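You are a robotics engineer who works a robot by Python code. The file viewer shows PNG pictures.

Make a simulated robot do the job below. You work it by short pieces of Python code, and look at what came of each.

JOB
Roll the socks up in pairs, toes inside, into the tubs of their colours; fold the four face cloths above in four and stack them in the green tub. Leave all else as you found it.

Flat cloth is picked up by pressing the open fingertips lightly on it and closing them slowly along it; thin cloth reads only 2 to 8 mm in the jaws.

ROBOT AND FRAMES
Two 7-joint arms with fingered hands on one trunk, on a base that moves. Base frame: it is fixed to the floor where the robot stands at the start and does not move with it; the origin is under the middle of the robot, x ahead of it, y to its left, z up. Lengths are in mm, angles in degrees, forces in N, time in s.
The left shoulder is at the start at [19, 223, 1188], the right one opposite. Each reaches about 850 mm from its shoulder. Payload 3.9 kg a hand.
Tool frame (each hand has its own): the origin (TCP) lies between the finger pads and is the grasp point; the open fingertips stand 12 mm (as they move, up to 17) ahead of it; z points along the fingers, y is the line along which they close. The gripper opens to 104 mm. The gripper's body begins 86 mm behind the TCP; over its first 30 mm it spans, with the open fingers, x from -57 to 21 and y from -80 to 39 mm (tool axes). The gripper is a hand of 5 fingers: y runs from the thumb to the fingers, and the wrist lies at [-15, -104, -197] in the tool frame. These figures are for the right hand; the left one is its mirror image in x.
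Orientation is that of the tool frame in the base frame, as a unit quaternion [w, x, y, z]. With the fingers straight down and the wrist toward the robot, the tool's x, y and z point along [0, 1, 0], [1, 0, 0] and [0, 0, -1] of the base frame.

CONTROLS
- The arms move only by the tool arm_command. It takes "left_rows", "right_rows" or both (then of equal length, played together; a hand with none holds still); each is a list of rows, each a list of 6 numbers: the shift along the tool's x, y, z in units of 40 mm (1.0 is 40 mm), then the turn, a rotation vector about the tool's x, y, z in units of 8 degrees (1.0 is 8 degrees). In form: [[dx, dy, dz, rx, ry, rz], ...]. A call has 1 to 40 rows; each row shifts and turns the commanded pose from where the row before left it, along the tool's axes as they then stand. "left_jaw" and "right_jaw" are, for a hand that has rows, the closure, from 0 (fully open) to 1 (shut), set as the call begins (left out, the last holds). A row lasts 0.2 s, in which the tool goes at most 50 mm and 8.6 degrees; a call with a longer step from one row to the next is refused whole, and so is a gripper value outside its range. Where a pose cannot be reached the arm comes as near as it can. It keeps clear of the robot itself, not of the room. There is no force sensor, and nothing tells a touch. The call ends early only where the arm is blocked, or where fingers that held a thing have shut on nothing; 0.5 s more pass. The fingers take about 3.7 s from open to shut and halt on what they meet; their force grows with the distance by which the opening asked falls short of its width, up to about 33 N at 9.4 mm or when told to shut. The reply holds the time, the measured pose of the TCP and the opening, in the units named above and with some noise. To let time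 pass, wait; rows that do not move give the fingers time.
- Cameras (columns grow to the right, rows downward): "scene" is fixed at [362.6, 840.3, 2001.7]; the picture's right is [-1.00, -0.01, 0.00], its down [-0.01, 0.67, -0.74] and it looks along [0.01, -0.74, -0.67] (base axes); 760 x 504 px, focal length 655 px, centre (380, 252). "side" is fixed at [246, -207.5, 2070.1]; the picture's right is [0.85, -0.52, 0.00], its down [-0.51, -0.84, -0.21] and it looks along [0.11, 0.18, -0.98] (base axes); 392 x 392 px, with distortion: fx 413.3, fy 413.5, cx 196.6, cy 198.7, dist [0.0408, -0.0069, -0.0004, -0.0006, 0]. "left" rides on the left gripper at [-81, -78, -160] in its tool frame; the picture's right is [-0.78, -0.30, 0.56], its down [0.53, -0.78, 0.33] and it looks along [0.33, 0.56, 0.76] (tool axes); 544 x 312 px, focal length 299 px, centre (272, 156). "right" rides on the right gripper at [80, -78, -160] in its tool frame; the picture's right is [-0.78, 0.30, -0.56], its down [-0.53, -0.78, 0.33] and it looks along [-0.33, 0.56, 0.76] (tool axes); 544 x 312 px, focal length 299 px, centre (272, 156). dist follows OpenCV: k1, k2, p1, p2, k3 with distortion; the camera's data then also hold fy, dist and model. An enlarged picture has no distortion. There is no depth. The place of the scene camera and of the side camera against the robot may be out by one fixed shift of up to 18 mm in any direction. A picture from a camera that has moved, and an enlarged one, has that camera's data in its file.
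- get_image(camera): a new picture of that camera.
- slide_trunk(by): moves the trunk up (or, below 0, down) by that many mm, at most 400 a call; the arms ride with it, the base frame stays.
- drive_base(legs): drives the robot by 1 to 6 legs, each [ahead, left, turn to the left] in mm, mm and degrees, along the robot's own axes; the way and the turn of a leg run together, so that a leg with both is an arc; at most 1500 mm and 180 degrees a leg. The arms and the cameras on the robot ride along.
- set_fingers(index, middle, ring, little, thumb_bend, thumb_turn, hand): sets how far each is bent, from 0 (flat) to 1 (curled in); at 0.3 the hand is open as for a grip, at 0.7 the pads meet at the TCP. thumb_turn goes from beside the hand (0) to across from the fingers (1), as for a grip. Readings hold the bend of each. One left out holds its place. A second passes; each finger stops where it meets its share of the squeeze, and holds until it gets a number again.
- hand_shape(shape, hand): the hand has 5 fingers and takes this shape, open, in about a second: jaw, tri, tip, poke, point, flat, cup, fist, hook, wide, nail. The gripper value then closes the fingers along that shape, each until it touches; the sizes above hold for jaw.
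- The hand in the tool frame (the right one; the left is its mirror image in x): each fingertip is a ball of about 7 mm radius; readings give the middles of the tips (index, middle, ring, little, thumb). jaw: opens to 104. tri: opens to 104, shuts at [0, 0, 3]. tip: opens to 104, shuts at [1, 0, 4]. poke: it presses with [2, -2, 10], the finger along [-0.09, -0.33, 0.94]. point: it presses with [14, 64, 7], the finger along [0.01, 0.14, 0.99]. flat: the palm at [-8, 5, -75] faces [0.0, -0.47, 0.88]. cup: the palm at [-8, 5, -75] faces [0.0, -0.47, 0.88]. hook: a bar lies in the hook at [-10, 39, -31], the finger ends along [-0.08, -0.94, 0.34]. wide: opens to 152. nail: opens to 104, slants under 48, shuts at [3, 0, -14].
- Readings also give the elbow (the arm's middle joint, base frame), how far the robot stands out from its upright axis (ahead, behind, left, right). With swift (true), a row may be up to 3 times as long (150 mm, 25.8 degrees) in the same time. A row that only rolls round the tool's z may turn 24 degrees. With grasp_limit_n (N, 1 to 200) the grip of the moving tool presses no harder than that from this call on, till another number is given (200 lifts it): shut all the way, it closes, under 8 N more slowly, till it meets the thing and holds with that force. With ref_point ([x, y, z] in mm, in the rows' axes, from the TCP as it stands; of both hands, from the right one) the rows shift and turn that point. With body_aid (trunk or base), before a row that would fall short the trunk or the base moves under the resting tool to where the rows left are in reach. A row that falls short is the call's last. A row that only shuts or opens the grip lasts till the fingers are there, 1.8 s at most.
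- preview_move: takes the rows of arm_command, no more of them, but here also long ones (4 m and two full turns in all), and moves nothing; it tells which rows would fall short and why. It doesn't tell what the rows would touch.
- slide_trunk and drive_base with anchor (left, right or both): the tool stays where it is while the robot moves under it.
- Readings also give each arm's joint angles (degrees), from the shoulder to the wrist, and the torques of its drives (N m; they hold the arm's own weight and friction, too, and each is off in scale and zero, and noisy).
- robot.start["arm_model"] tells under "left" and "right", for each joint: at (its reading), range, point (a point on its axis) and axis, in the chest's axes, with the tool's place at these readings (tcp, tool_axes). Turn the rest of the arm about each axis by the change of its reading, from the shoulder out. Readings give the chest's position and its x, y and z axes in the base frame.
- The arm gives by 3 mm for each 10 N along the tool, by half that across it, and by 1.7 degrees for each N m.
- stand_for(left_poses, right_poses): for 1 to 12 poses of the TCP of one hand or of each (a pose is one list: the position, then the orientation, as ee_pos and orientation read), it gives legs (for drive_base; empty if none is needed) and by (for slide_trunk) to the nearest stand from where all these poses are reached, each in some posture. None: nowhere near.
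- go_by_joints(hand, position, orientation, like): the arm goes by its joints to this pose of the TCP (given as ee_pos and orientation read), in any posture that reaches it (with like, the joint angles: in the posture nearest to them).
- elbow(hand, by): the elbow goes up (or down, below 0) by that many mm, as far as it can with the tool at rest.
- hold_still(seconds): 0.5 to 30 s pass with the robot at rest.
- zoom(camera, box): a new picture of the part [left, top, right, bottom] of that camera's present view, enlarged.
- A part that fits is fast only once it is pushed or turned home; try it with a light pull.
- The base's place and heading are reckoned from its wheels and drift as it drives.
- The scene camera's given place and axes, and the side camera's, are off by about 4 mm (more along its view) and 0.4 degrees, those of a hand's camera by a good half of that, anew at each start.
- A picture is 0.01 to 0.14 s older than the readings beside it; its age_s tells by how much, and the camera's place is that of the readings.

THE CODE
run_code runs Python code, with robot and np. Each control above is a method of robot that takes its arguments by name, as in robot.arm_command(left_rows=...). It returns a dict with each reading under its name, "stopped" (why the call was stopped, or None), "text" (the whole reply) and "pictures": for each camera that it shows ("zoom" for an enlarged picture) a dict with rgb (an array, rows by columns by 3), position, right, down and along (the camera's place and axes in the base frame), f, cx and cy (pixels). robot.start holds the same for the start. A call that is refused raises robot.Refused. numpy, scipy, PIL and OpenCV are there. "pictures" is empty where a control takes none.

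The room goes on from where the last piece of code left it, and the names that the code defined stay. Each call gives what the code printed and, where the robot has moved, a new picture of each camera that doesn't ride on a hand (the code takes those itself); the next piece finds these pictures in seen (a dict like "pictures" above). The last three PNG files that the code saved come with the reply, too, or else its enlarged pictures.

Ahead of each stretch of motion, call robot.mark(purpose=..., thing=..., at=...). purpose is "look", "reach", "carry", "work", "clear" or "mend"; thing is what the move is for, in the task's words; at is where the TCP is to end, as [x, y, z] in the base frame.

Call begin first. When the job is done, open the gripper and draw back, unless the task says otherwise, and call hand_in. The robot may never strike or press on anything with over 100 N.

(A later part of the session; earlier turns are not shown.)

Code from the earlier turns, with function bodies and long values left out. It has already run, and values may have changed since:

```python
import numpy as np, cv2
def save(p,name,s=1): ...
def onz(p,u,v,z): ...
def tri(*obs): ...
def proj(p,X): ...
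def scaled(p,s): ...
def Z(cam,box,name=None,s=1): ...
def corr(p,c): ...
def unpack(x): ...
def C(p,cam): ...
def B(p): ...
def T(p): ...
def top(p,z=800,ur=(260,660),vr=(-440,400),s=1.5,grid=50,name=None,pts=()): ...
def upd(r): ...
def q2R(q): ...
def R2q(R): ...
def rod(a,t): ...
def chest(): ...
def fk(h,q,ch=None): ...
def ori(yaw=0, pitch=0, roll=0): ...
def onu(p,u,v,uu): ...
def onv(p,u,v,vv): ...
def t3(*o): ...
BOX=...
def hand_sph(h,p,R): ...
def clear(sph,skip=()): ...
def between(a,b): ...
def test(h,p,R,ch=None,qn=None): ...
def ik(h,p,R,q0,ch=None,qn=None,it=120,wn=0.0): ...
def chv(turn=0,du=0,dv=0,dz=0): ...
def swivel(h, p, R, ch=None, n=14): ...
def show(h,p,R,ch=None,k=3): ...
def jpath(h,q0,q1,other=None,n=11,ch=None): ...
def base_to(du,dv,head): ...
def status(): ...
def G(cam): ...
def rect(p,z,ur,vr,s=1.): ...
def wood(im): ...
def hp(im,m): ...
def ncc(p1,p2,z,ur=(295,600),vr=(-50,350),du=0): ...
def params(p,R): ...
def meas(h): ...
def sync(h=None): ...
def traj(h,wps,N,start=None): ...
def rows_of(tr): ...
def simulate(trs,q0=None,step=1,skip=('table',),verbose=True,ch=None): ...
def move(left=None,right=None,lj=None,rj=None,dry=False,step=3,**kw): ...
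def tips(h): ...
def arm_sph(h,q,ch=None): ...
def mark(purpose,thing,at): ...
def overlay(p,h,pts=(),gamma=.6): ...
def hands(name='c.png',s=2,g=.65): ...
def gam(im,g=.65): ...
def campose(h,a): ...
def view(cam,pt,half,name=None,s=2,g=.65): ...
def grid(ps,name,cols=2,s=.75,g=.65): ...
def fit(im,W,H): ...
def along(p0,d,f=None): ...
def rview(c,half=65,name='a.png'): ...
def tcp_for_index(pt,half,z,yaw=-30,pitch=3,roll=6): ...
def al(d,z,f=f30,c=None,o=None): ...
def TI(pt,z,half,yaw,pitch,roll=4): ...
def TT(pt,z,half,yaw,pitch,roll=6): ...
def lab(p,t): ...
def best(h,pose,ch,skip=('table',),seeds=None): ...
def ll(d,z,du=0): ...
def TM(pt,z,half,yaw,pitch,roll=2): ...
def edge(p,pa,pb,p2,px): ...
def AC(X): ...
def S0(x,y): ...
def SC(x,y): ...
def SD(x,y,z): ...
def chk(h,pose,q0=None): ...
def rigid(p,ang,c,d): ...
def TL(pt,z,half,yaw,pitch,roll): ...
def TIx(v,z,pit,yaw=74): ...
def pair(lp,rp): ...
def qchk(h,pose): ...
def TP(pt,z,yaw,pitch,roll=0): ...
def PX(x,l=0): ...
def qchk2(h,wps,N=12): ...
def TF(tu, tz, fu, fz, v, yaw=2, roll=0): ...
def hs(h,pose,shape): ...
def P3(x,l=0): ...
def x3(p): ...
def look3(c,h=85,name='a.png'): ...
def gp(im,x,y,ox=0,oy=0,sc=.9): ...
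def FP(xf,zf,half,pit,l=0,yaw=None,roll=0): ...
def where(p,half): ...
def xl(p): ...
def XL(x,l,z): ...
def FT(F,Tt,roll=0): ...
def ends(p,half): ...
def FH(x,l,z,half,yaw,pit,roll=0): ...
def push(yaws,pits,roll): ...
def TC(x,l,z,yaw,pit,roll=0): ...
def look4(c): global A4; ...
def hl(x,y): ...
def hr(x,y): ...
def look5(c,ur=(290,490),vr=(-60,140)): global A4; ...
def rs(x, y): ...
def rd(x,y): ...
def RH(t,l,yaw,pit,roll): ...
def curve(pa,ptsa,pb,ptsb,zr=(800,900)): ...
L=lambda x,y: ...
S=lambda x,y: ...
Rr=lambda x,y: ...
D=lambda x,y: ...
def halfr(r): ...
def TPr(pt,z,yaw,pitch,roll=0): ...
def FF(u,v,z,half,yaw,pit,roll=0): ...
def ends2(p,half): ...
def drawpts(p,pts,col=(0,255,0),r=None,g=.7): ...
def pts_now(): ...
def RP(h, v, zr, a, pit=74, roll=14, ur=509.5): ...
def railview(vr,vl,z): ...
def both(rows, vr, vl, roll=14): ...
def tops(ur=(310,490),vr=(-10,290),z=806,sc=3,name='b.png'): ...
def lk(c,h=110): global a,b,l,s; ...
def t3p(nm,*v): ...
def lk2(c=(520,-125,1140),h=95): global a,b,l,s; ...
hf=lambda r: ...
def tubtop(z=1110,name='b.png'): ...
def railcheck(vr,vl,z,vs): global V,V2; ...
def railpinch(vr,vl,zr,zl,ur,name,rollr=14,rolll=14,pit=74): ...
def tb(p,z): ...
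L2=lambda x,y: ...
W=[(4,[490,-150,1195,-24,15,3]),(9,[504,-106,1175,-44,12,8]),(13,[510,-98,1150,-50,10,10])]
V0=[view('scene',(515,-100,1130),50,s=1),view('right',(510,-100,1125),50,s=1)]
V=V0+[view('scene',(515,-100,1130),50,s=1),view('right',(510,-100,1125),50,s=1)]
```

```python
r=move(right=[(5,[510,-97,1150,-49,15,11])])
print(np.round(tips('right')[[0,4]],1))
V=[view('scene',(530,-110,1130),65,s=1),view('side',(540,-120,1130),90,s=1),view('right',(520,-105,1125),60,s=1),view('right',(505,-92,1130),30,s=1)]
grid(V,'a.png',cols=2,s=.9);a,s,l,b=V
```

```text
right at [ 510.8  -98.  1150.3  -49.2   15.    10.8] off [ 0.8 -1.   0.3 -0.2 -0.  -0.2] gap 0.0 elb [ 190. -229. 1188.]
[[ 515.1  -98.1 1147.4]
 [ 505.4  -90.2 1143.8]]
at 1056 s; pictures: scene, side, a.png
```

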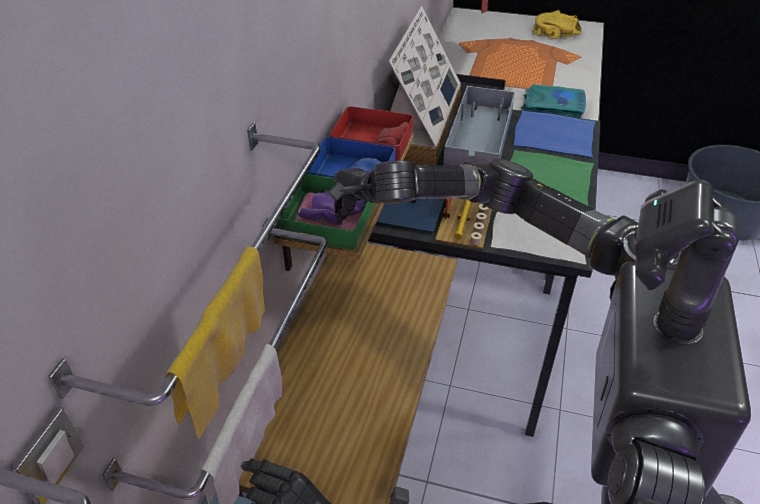

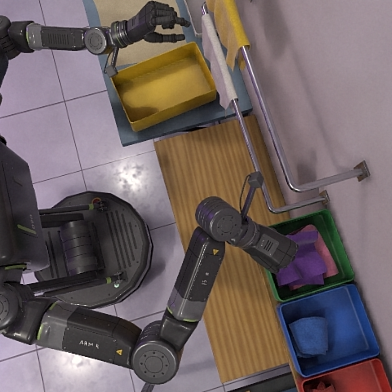

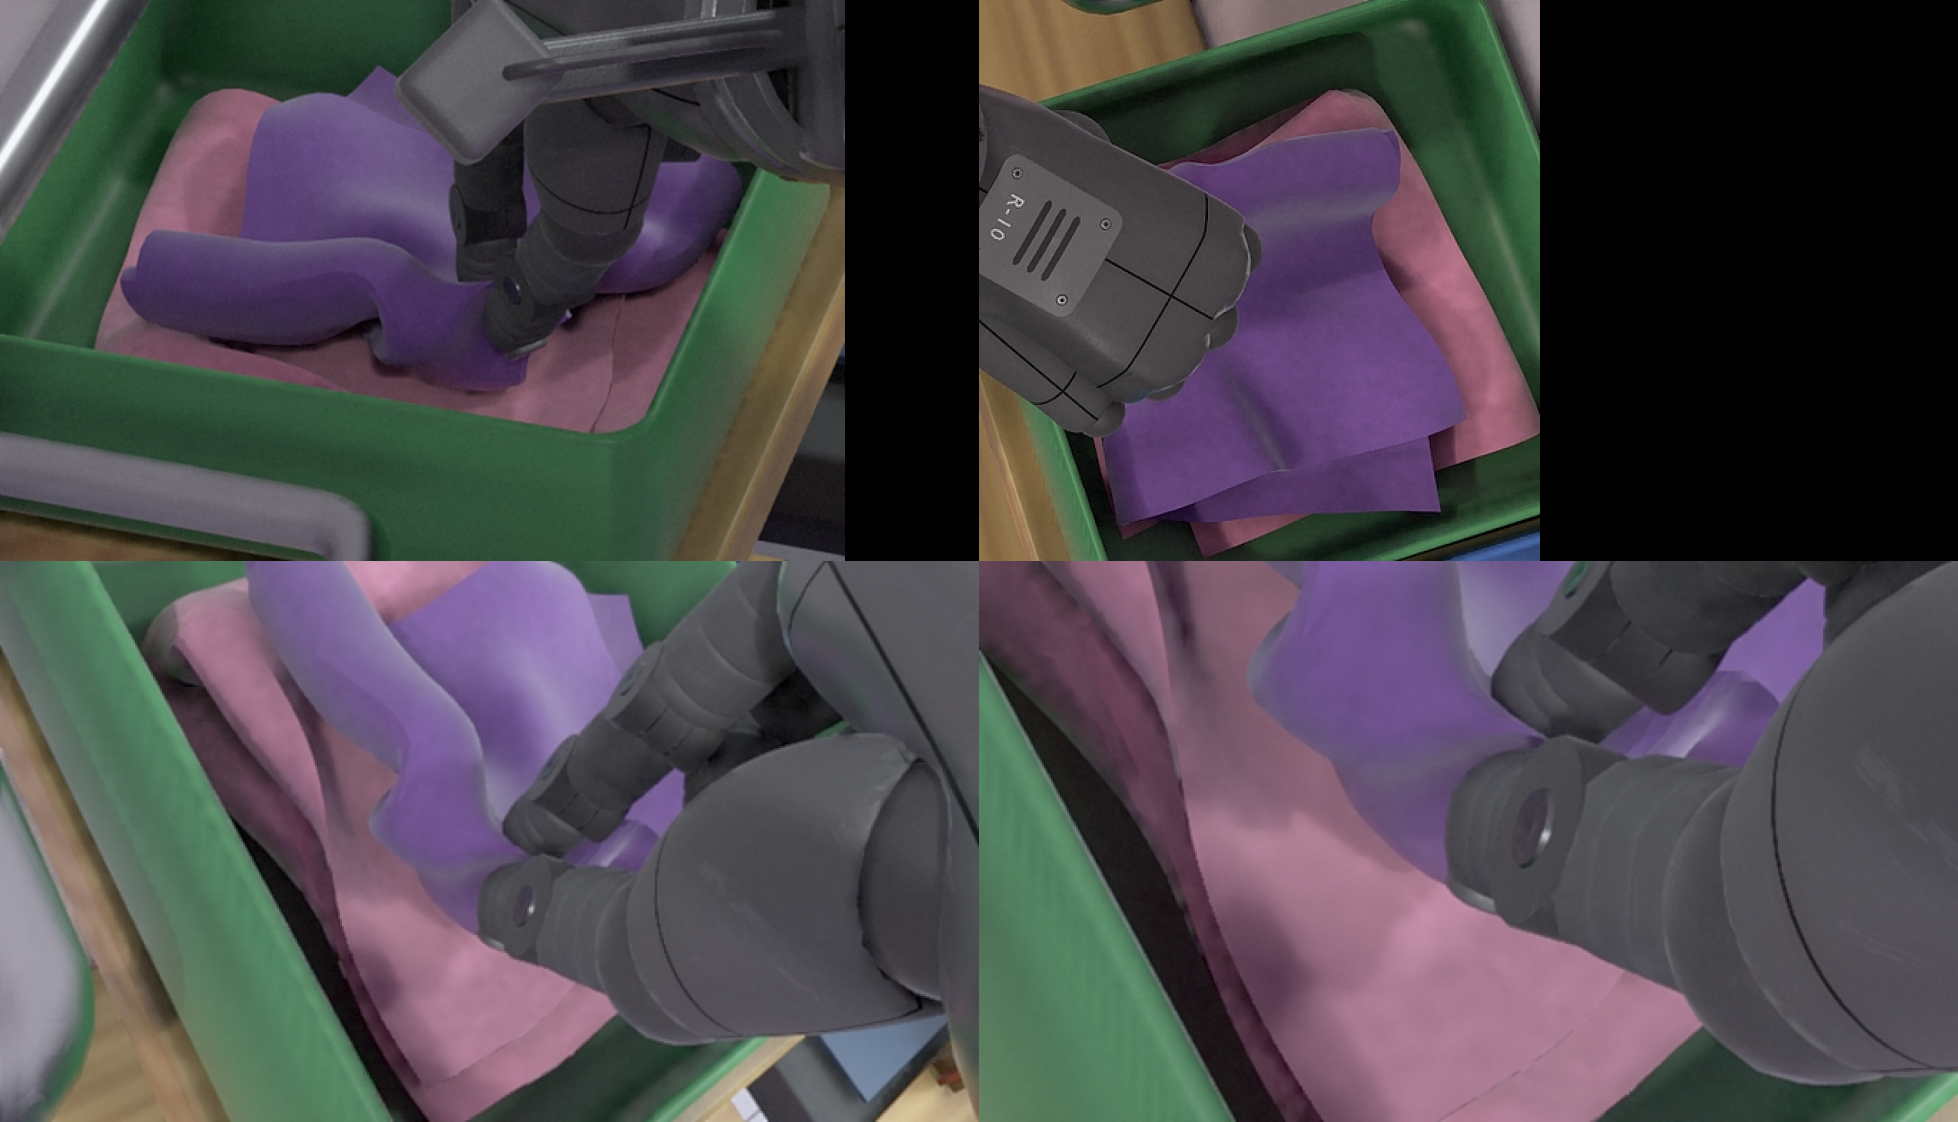

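```python
V=[view('scene',(545,-125,1125),75,s=1),view('side',(545,-125,1130),100,s=1),view('right',(540,-120,1120),80,s=1)]
a,s,b=V
save(np.hstack([tb(s,1120),tb(b,1120)]),'b.png')
grid(V,'a.png',cols=2,s=.9);l=b
```

```text
at 1056 s; pictures: b.png, a.png
```

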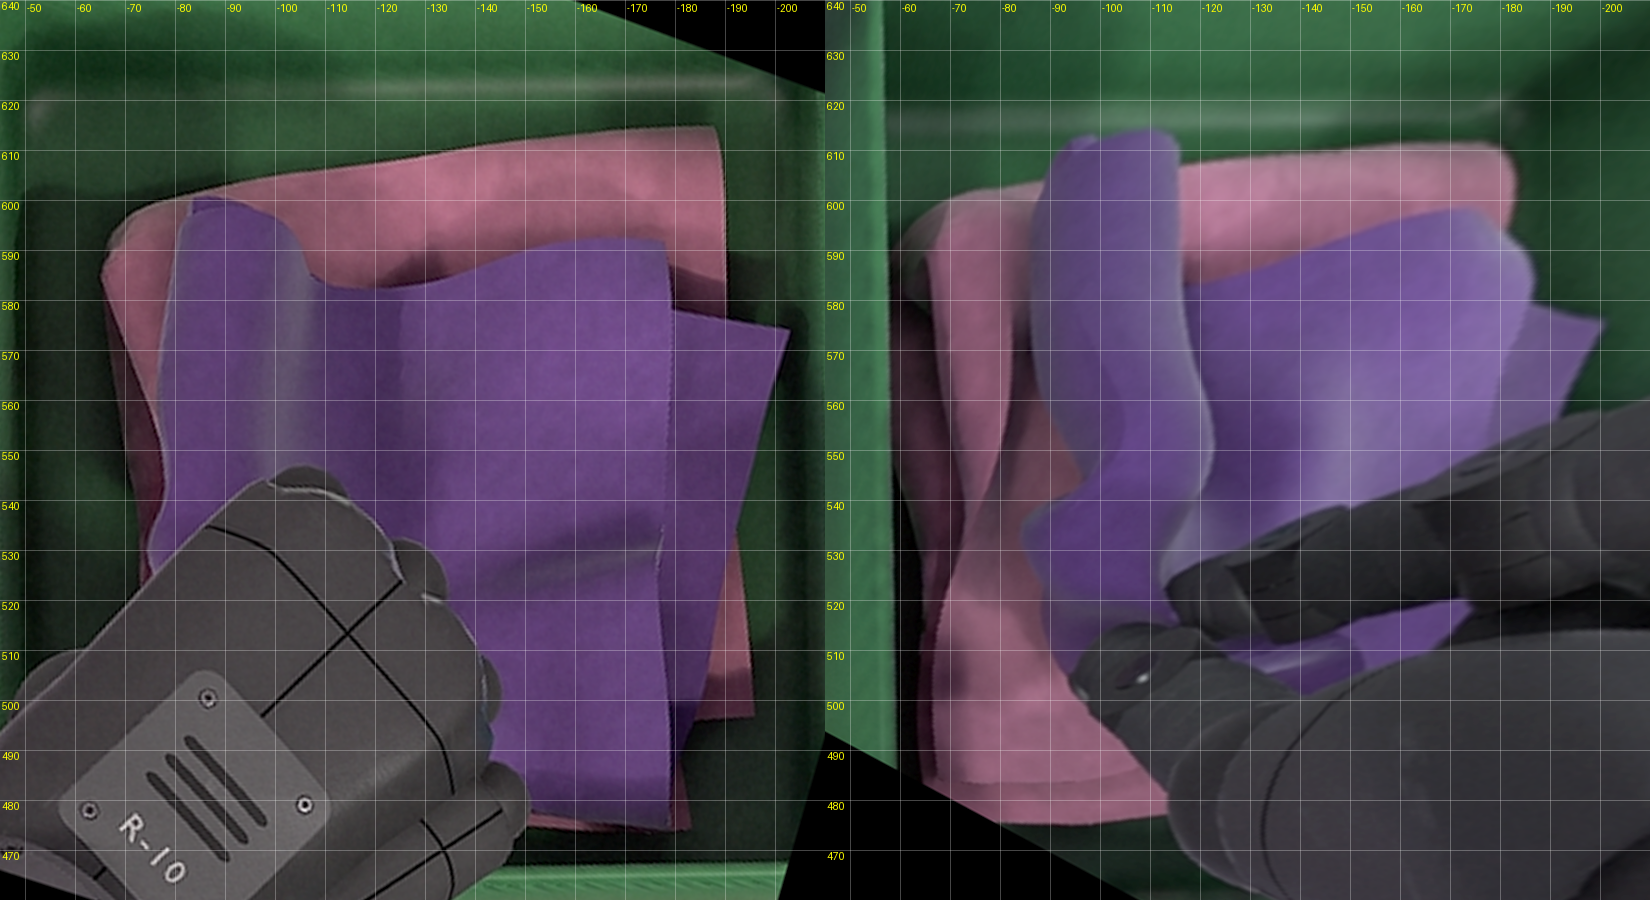

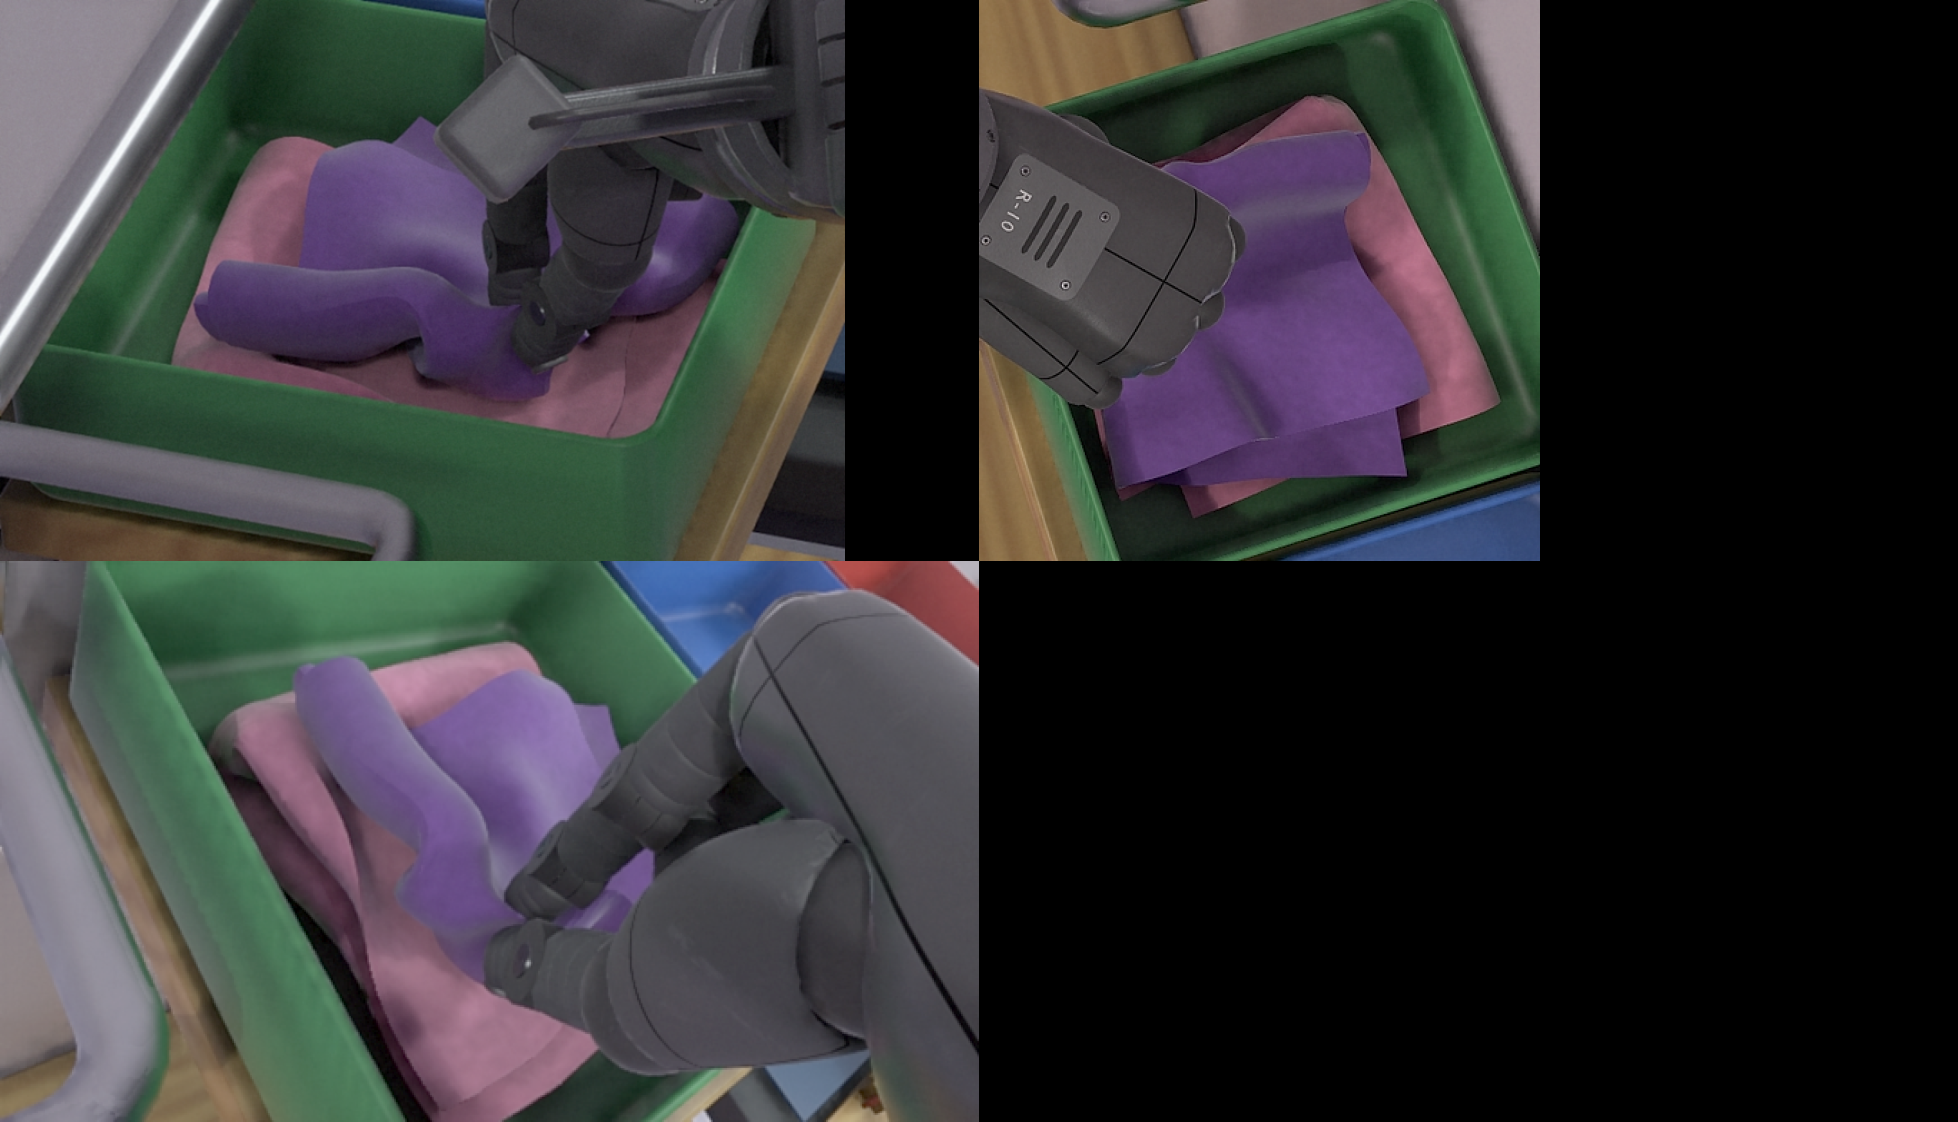

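```python
mark('mend','purple face cloth',[497,-84,1138])
r=move(right=[(3,[502,-89,1148,-48,12,10]),(6,[497,-84,1139,-47,9,9])])
print(np.round(tips('right')[[0,4]],1))
V=[view('scene',(545,-125,1125),75,s=1),view('side',(545,-125,1130),100,s=1),view('right',(540,-120,1120),80,s=1)]
a,s,b=V
save(np.hstack([tb(s,1120),tb(b,1120)]),'b.png')
grid(V,'a.png',cols=2,s=.9);l=b
```

```text
right at [ 498.2  -84.7 1139.3  -46.8    9.1    8.6] off [ 1.2 -0.7  0.3  0.2  0.1 -0.4] gap 0.0 elb [ 192. -225. 1185.]
[[ 502.3  -84.6 1136. ]
 [ 492.   -76.8 1133.7]]
at 1057 s; pictures: scene, side, b.png, a.png
```

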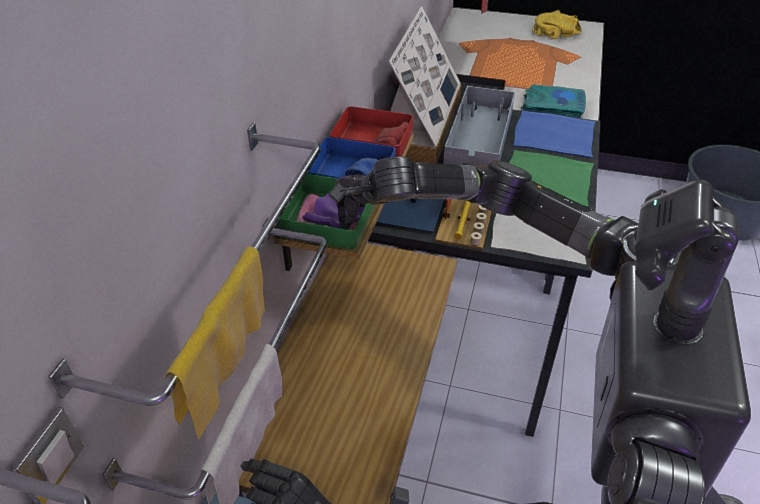

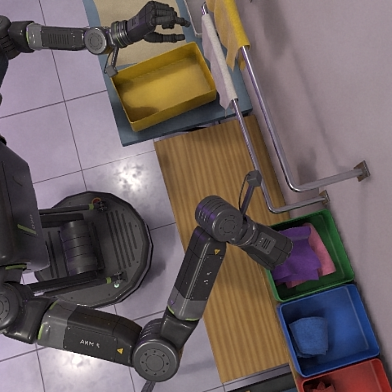

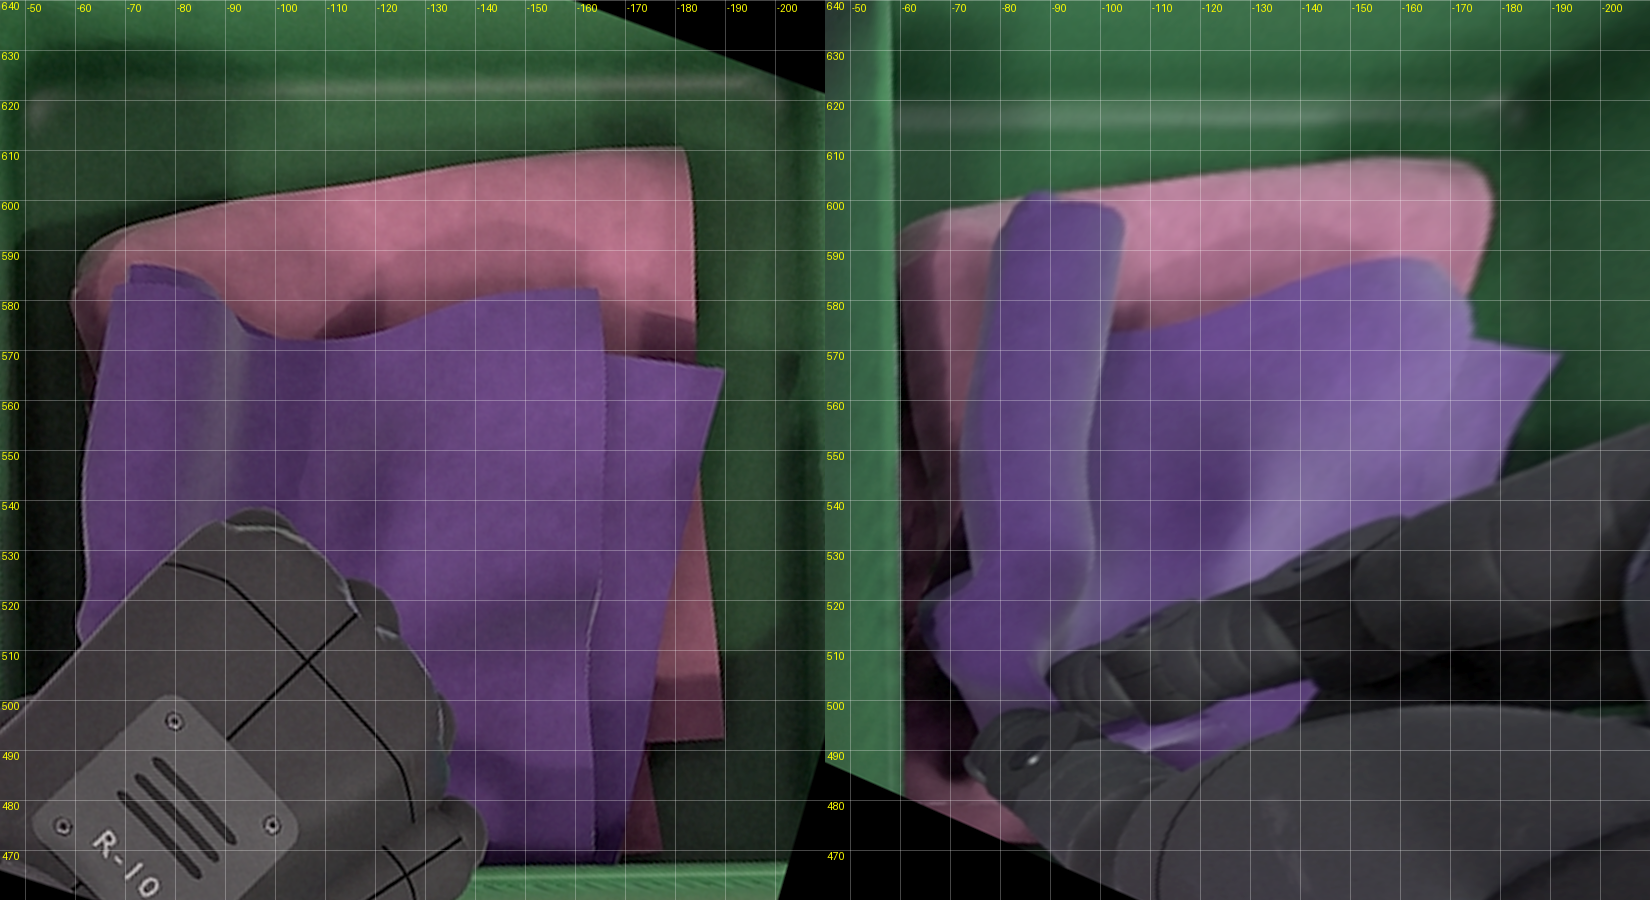

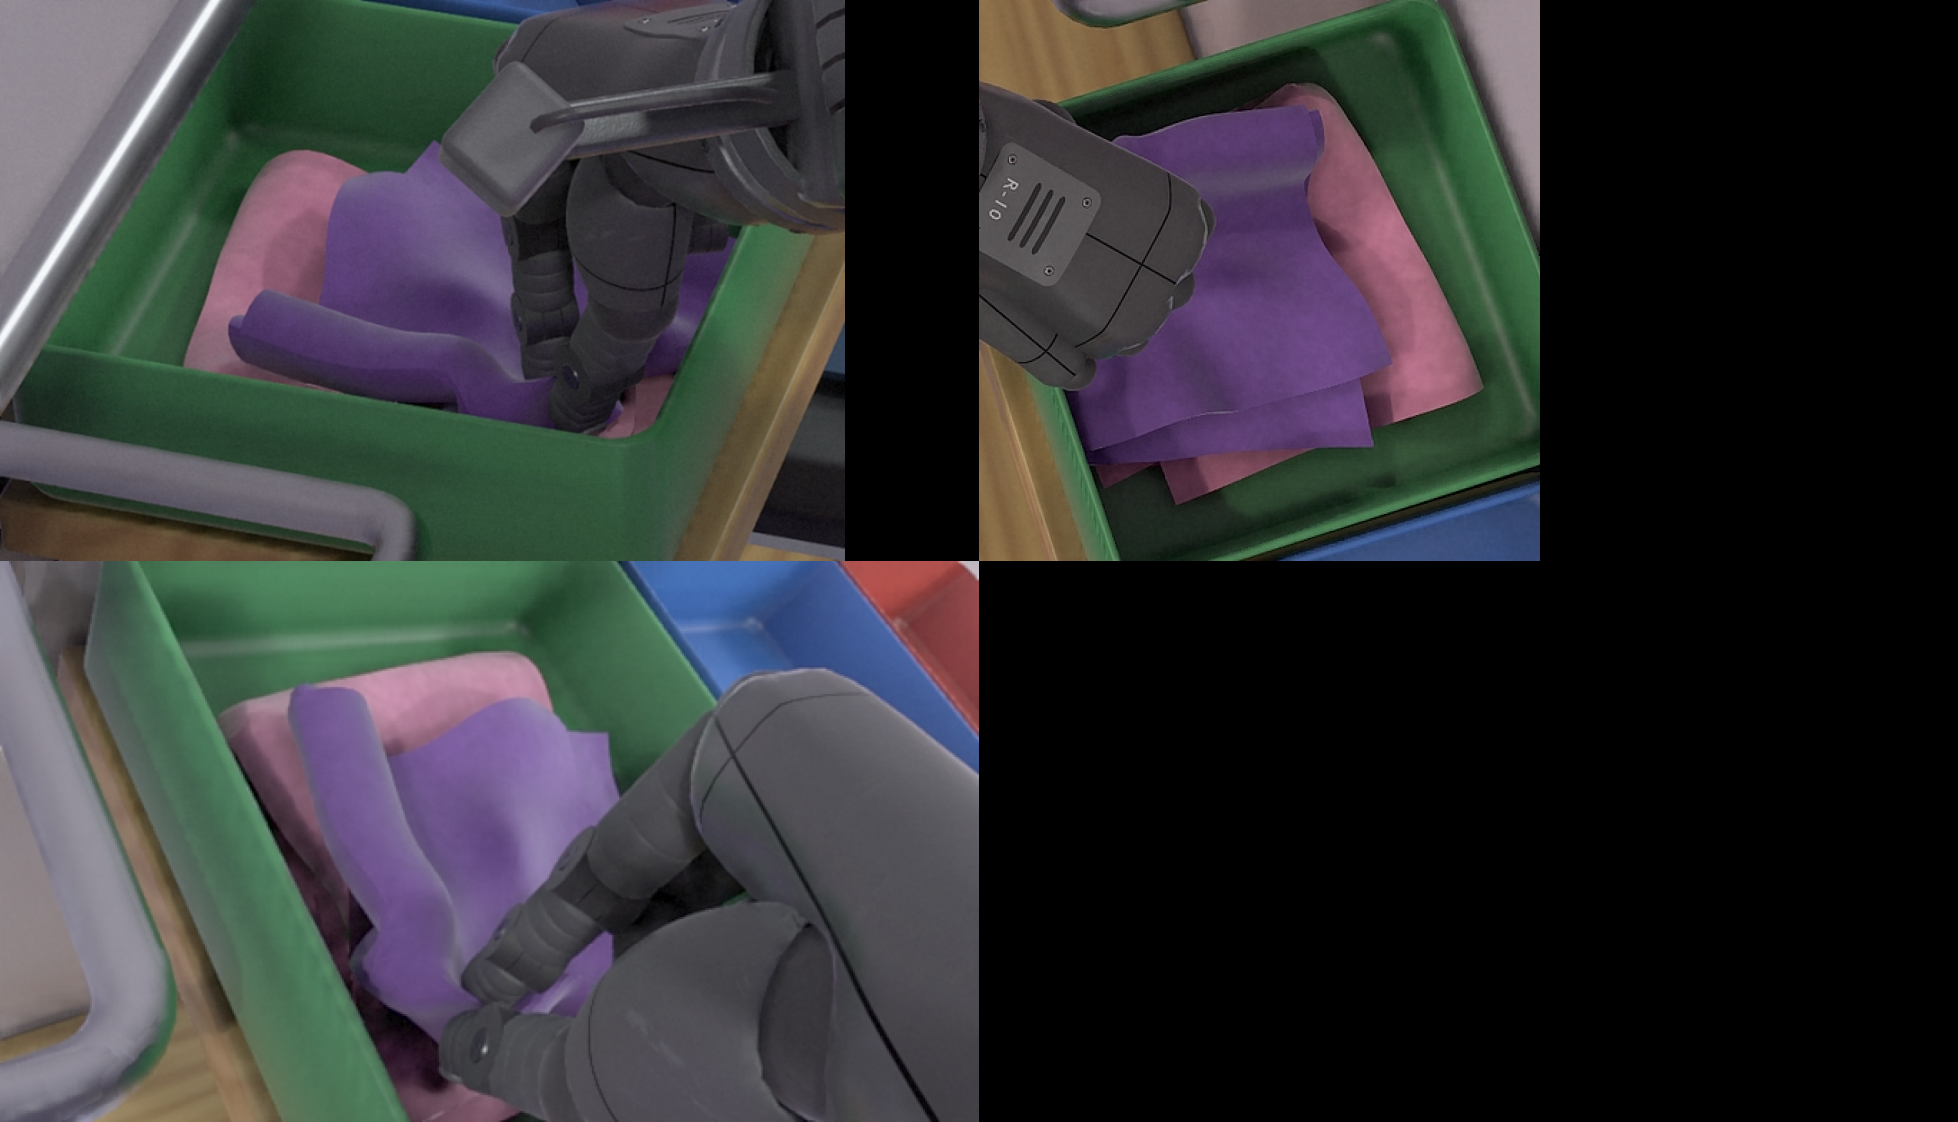

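```python
r=move(right=[(3,[505,-89,1144,-47,9,9]),(6,[510,-93,1137,-47,9,9])])
mark('clear','purple face cloth',[470,-120,1200])
r=move(right=[(4,[510,-93,1138,-47,9,9]),(8,[506,-95,1172,-42,14,8]),(13,[440,-110,1205,-25,30,6])],rj=0.66)
V=[view('scene',(545,-125,1125),80,s=1),view('side',(545,-125,1130),100,s=1),view('right',(540,-120,1120),85,s=1)]
a,s,b=V
save(np.hstack([tb(s,1120),tb(b,1120)]),'b.png')
grid(V,'a.png',cols=2,s=.9);l=b
```

```text
right at [ 511.2  -93.7 1137.5  -46.8    9.1    8.6] off [ 1.2 -0.7  0.5  0.2  0.1 -0.4] gap 0.0 elb [ 192. -225. 1189.]
right at [ 441.  -110.5 1205.4  -25.1   30.     5.6] off [ 1.  -0.5  0.4 -0.1  0.  -0.4] gap 35.0 elb [ 126. -306. 1196.]
at 1063 s; pictures: scene, side, b.png, a.png
```

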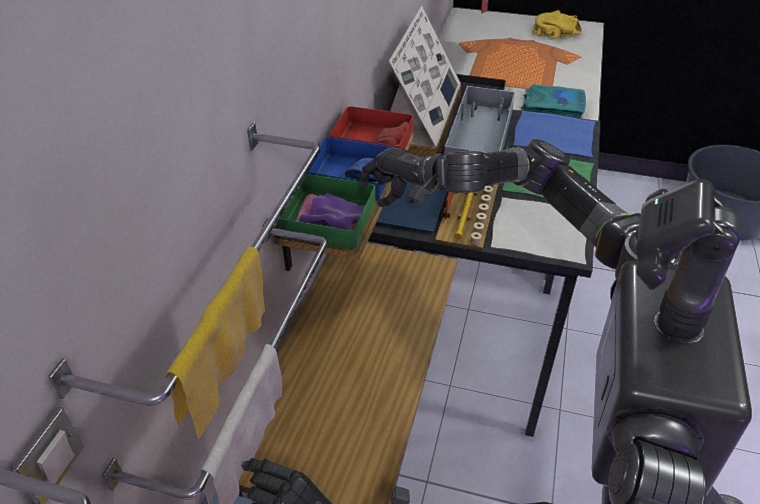

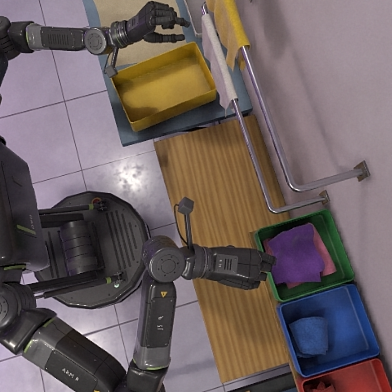

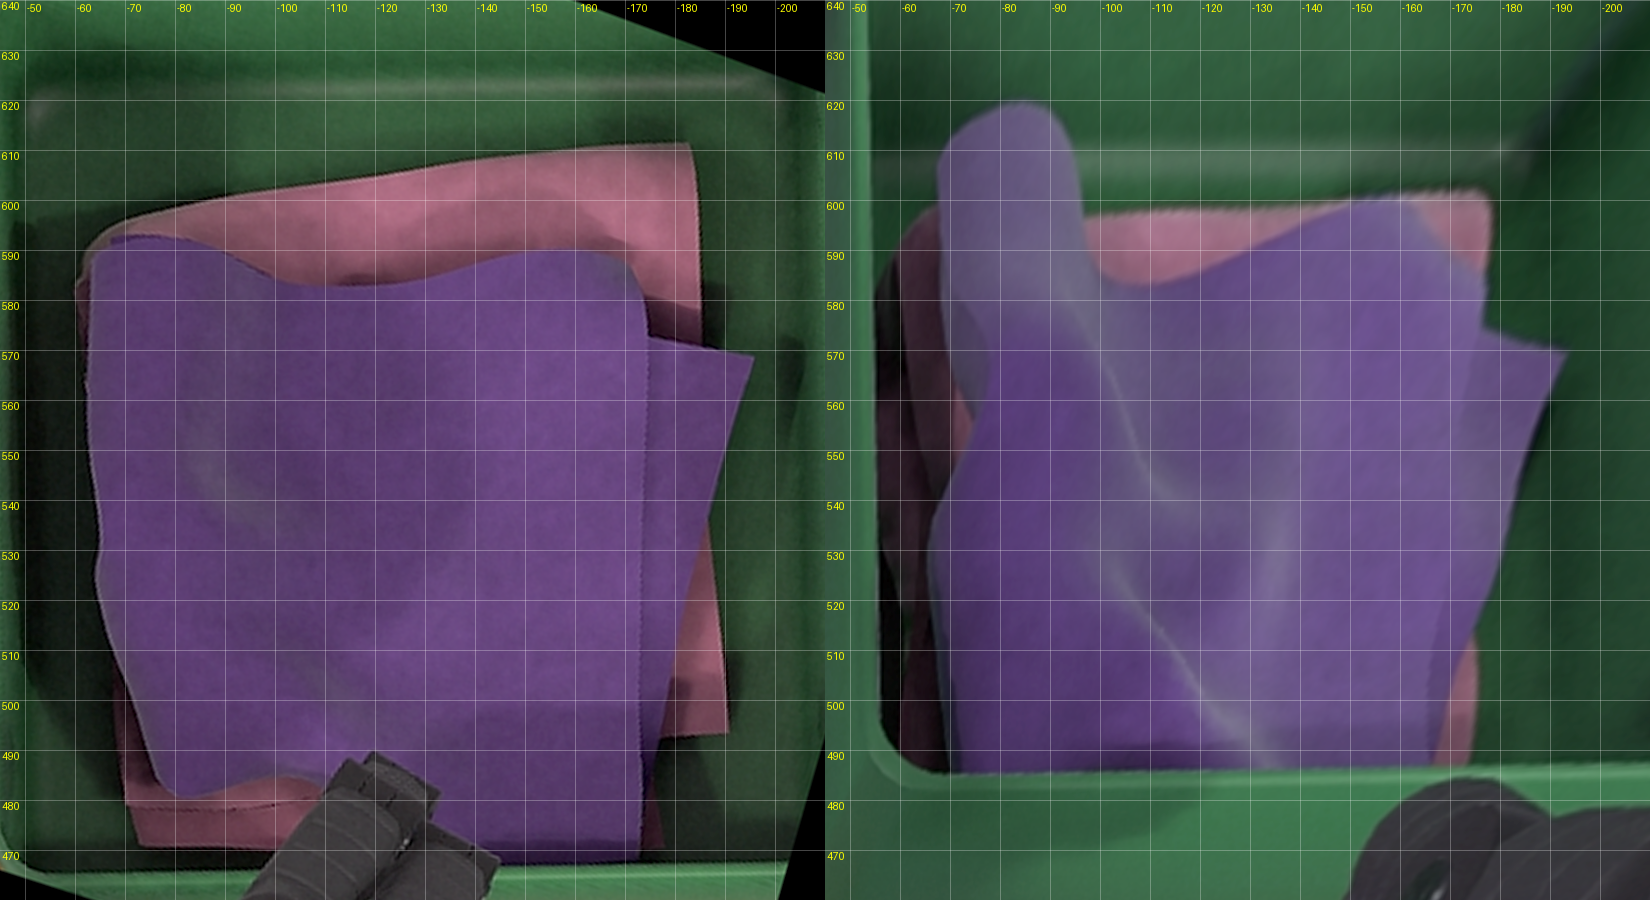

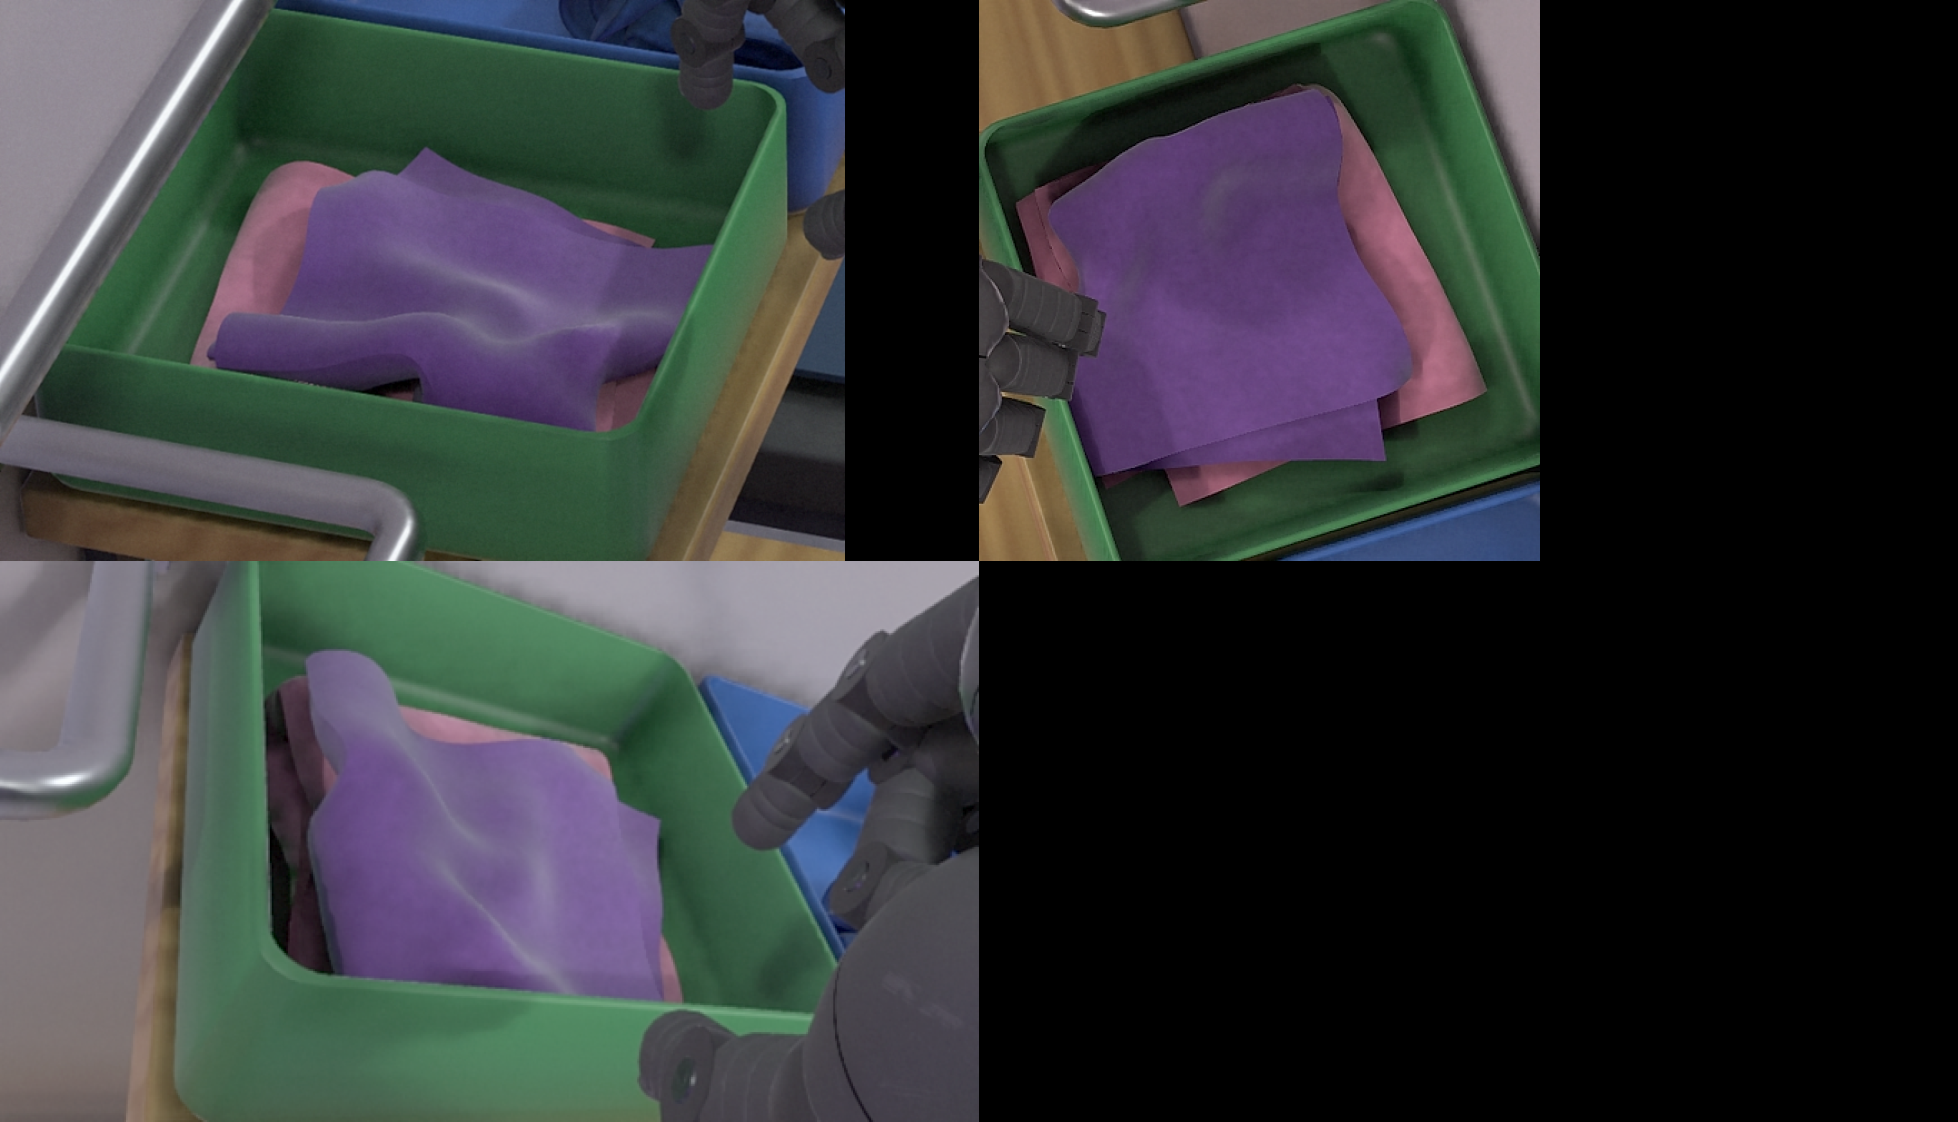

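```python
status()
V=[view('scene',(545,-125,1125),80,s=1),view('side',(545,-125,1130),100,s=1),view('right',(540,-120,1120),85,s=1)]
a,s,b=V;l=b
grid(V,'a.png',cols=2,s=.9)
t3p('F2 back top',S(235,315),D(1320,105),L2(345,651))
t3p('inner corner',S(427,148),D(1385,460),L2(660,820))
t3p('pink back right',S(290,163),D(1485,390))
t3p('dbl corner top',S(612,325),D(1060,235))
t3p('F2 kink',S(420,362),D(1165,137),L2(325,790))
```

```text
left tcp [ 441.2  492.6 1134. ] gap 35.5 q [ 12  61 -11 114 117  17 -53] elb [ -43.  672. 1032.] [(67, 'lowcloth', 'fm'), (69, 'upcloth', 'fm'), (76, 'lrail2', 'fm')]
right tcp [ 441.  -110.5 1205.4] gap 35.0 q [ 91  52 -63 116  34 -96  72] elb [ 126. -306. 1196.] [(77, 'tubs', 'thm'), (112, 'uprail', 'kn'), (114, 'urail2', 'kn')]
t 1062.8 base [-112.4  165.8] -15.1 chest z 1189.4 stopped None
F2 back top [ 580.  -70. 1147.] [2.2, 1.0, 2.7]
inner corner [ 569. -195. 1119.] [0.1, 1.1, 1.2]
pink back right [ 610. -183. 1115.] [1.8, 1.8]
dbl corner top [ 477.  -90. 1153.] [0.5, 0.5]
F2 kink [ 524.  -65. 1145.] [3.7, 1.7, 4.8]
at 1063 s; pictures: a.png
```

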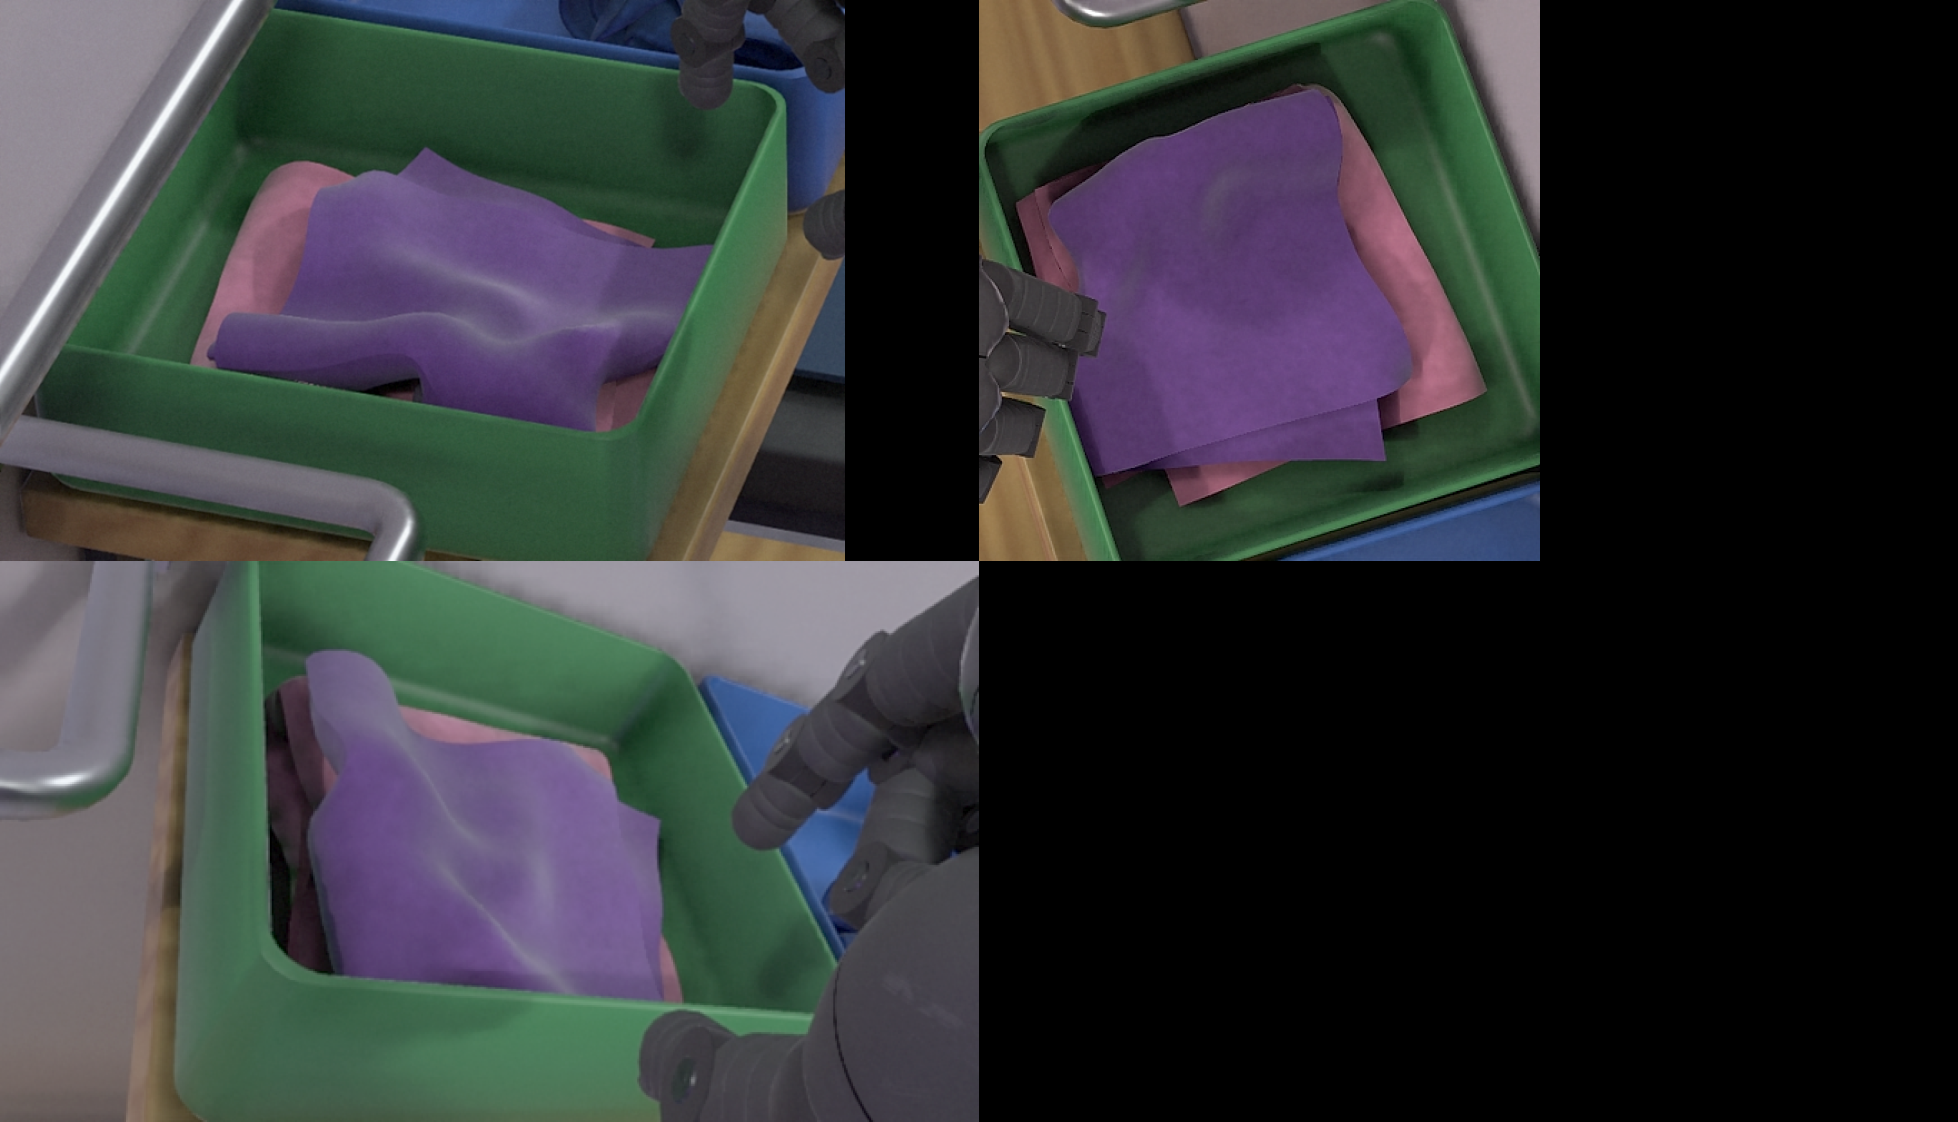

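```python
W=[(5,[495,-92,1198,-10,14,2]),(10,[537,-82,1172,-3,3,0]),(16,[538,-82,1125,-3,0,0]),(17,[538,-82,1125,-3,0,0])]
tr=traj('right',W,17);q=simulate({'right':tr},step=3,skip=('table','tubs'))
print(ends2(W[-1][1],44))
```

```text
0 r [ 91  53 -63 116  34 -95  72] e0 [(114, 'uprail', 'kn'), (117, 'urail2', 'kn')] | (443, 'cam', 'cam')
 3 r [ 92  49 -62 104  45 -89  61] e0 [(93, 'uprail', 'kn'), (95, 'urail2', 'kn')] | (464, 'cam', 'cam')
 6 r [ 95  42 -62  86  55 -86  45] e0 [(67, 'uprail', 'palm'), (70, 'urail2', 'palm')] | (480, 'fm', 'cam')
 9 r [ 96  35 -63  71  59 -85  34] e0 [(40, 'urail2', 'cam'), (41, 'uprail', 'cam')] | (478, 'fm', 'cam')
12 r [ 95  34 -64  69  60 -85  32] e0 [(35, 'wall', 'fm'), (36, 'urail2', 'cam')] | (473, 'fm', 'cam')
15 r [ 92  34 -64  69  60 -84  33] e0 [(34, 'wall', 'fm'), (45, 'lowrail', 'fm')] | (468, 'fm', 'cam')
17 r [ 92  35 -64  70  60 -84  33] e0 [(34, 'wall', 'fm'), (44, 'lowrail', 'fm')] | (467, 'fm', 'cam')
[array([ 582.,  -84., 1122.]), array([ 494.,  -80., 1122.])]
at 1063 s; pictures: none, as the robot has not moved
```

```python
W=[(5,[495,-92,1198,-8,14,2]),(10,[535,-82,1172,4,3,0]),(16,[536,-81,1125,5,0,0]),(17,[536,-81,1125,5,0,0])]
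mark('work','stack of face cloths',W[-1][1])
r=move(right=W,rj=0.31)
print(np.round(tips('right')[[0,4]],1))
V=[view('scene',(545,-110,1130),80,s=1),view('side',(545,-125,1130),100,s=1),view('right',(540,-100,1120),80,s=1)]
grid(V,'a.png',cols=2,s=.9)
```

```text
right at [ 5.3730e+02 -8.2200e+01  1.1252e+03  4.7000e+00 -3.0000e-01 -4.0000e-01] off [ 1.3 -1.2  0.2 -0.3 -0.3 -0.4] gap 70.6 elb [ 188. -232. 1199.]
[[ 580.4  -78.9 1121. ]
 [ 494.1  -85.1 1122.7]]
at 1066 s; pictures: scene, side, a.png
```

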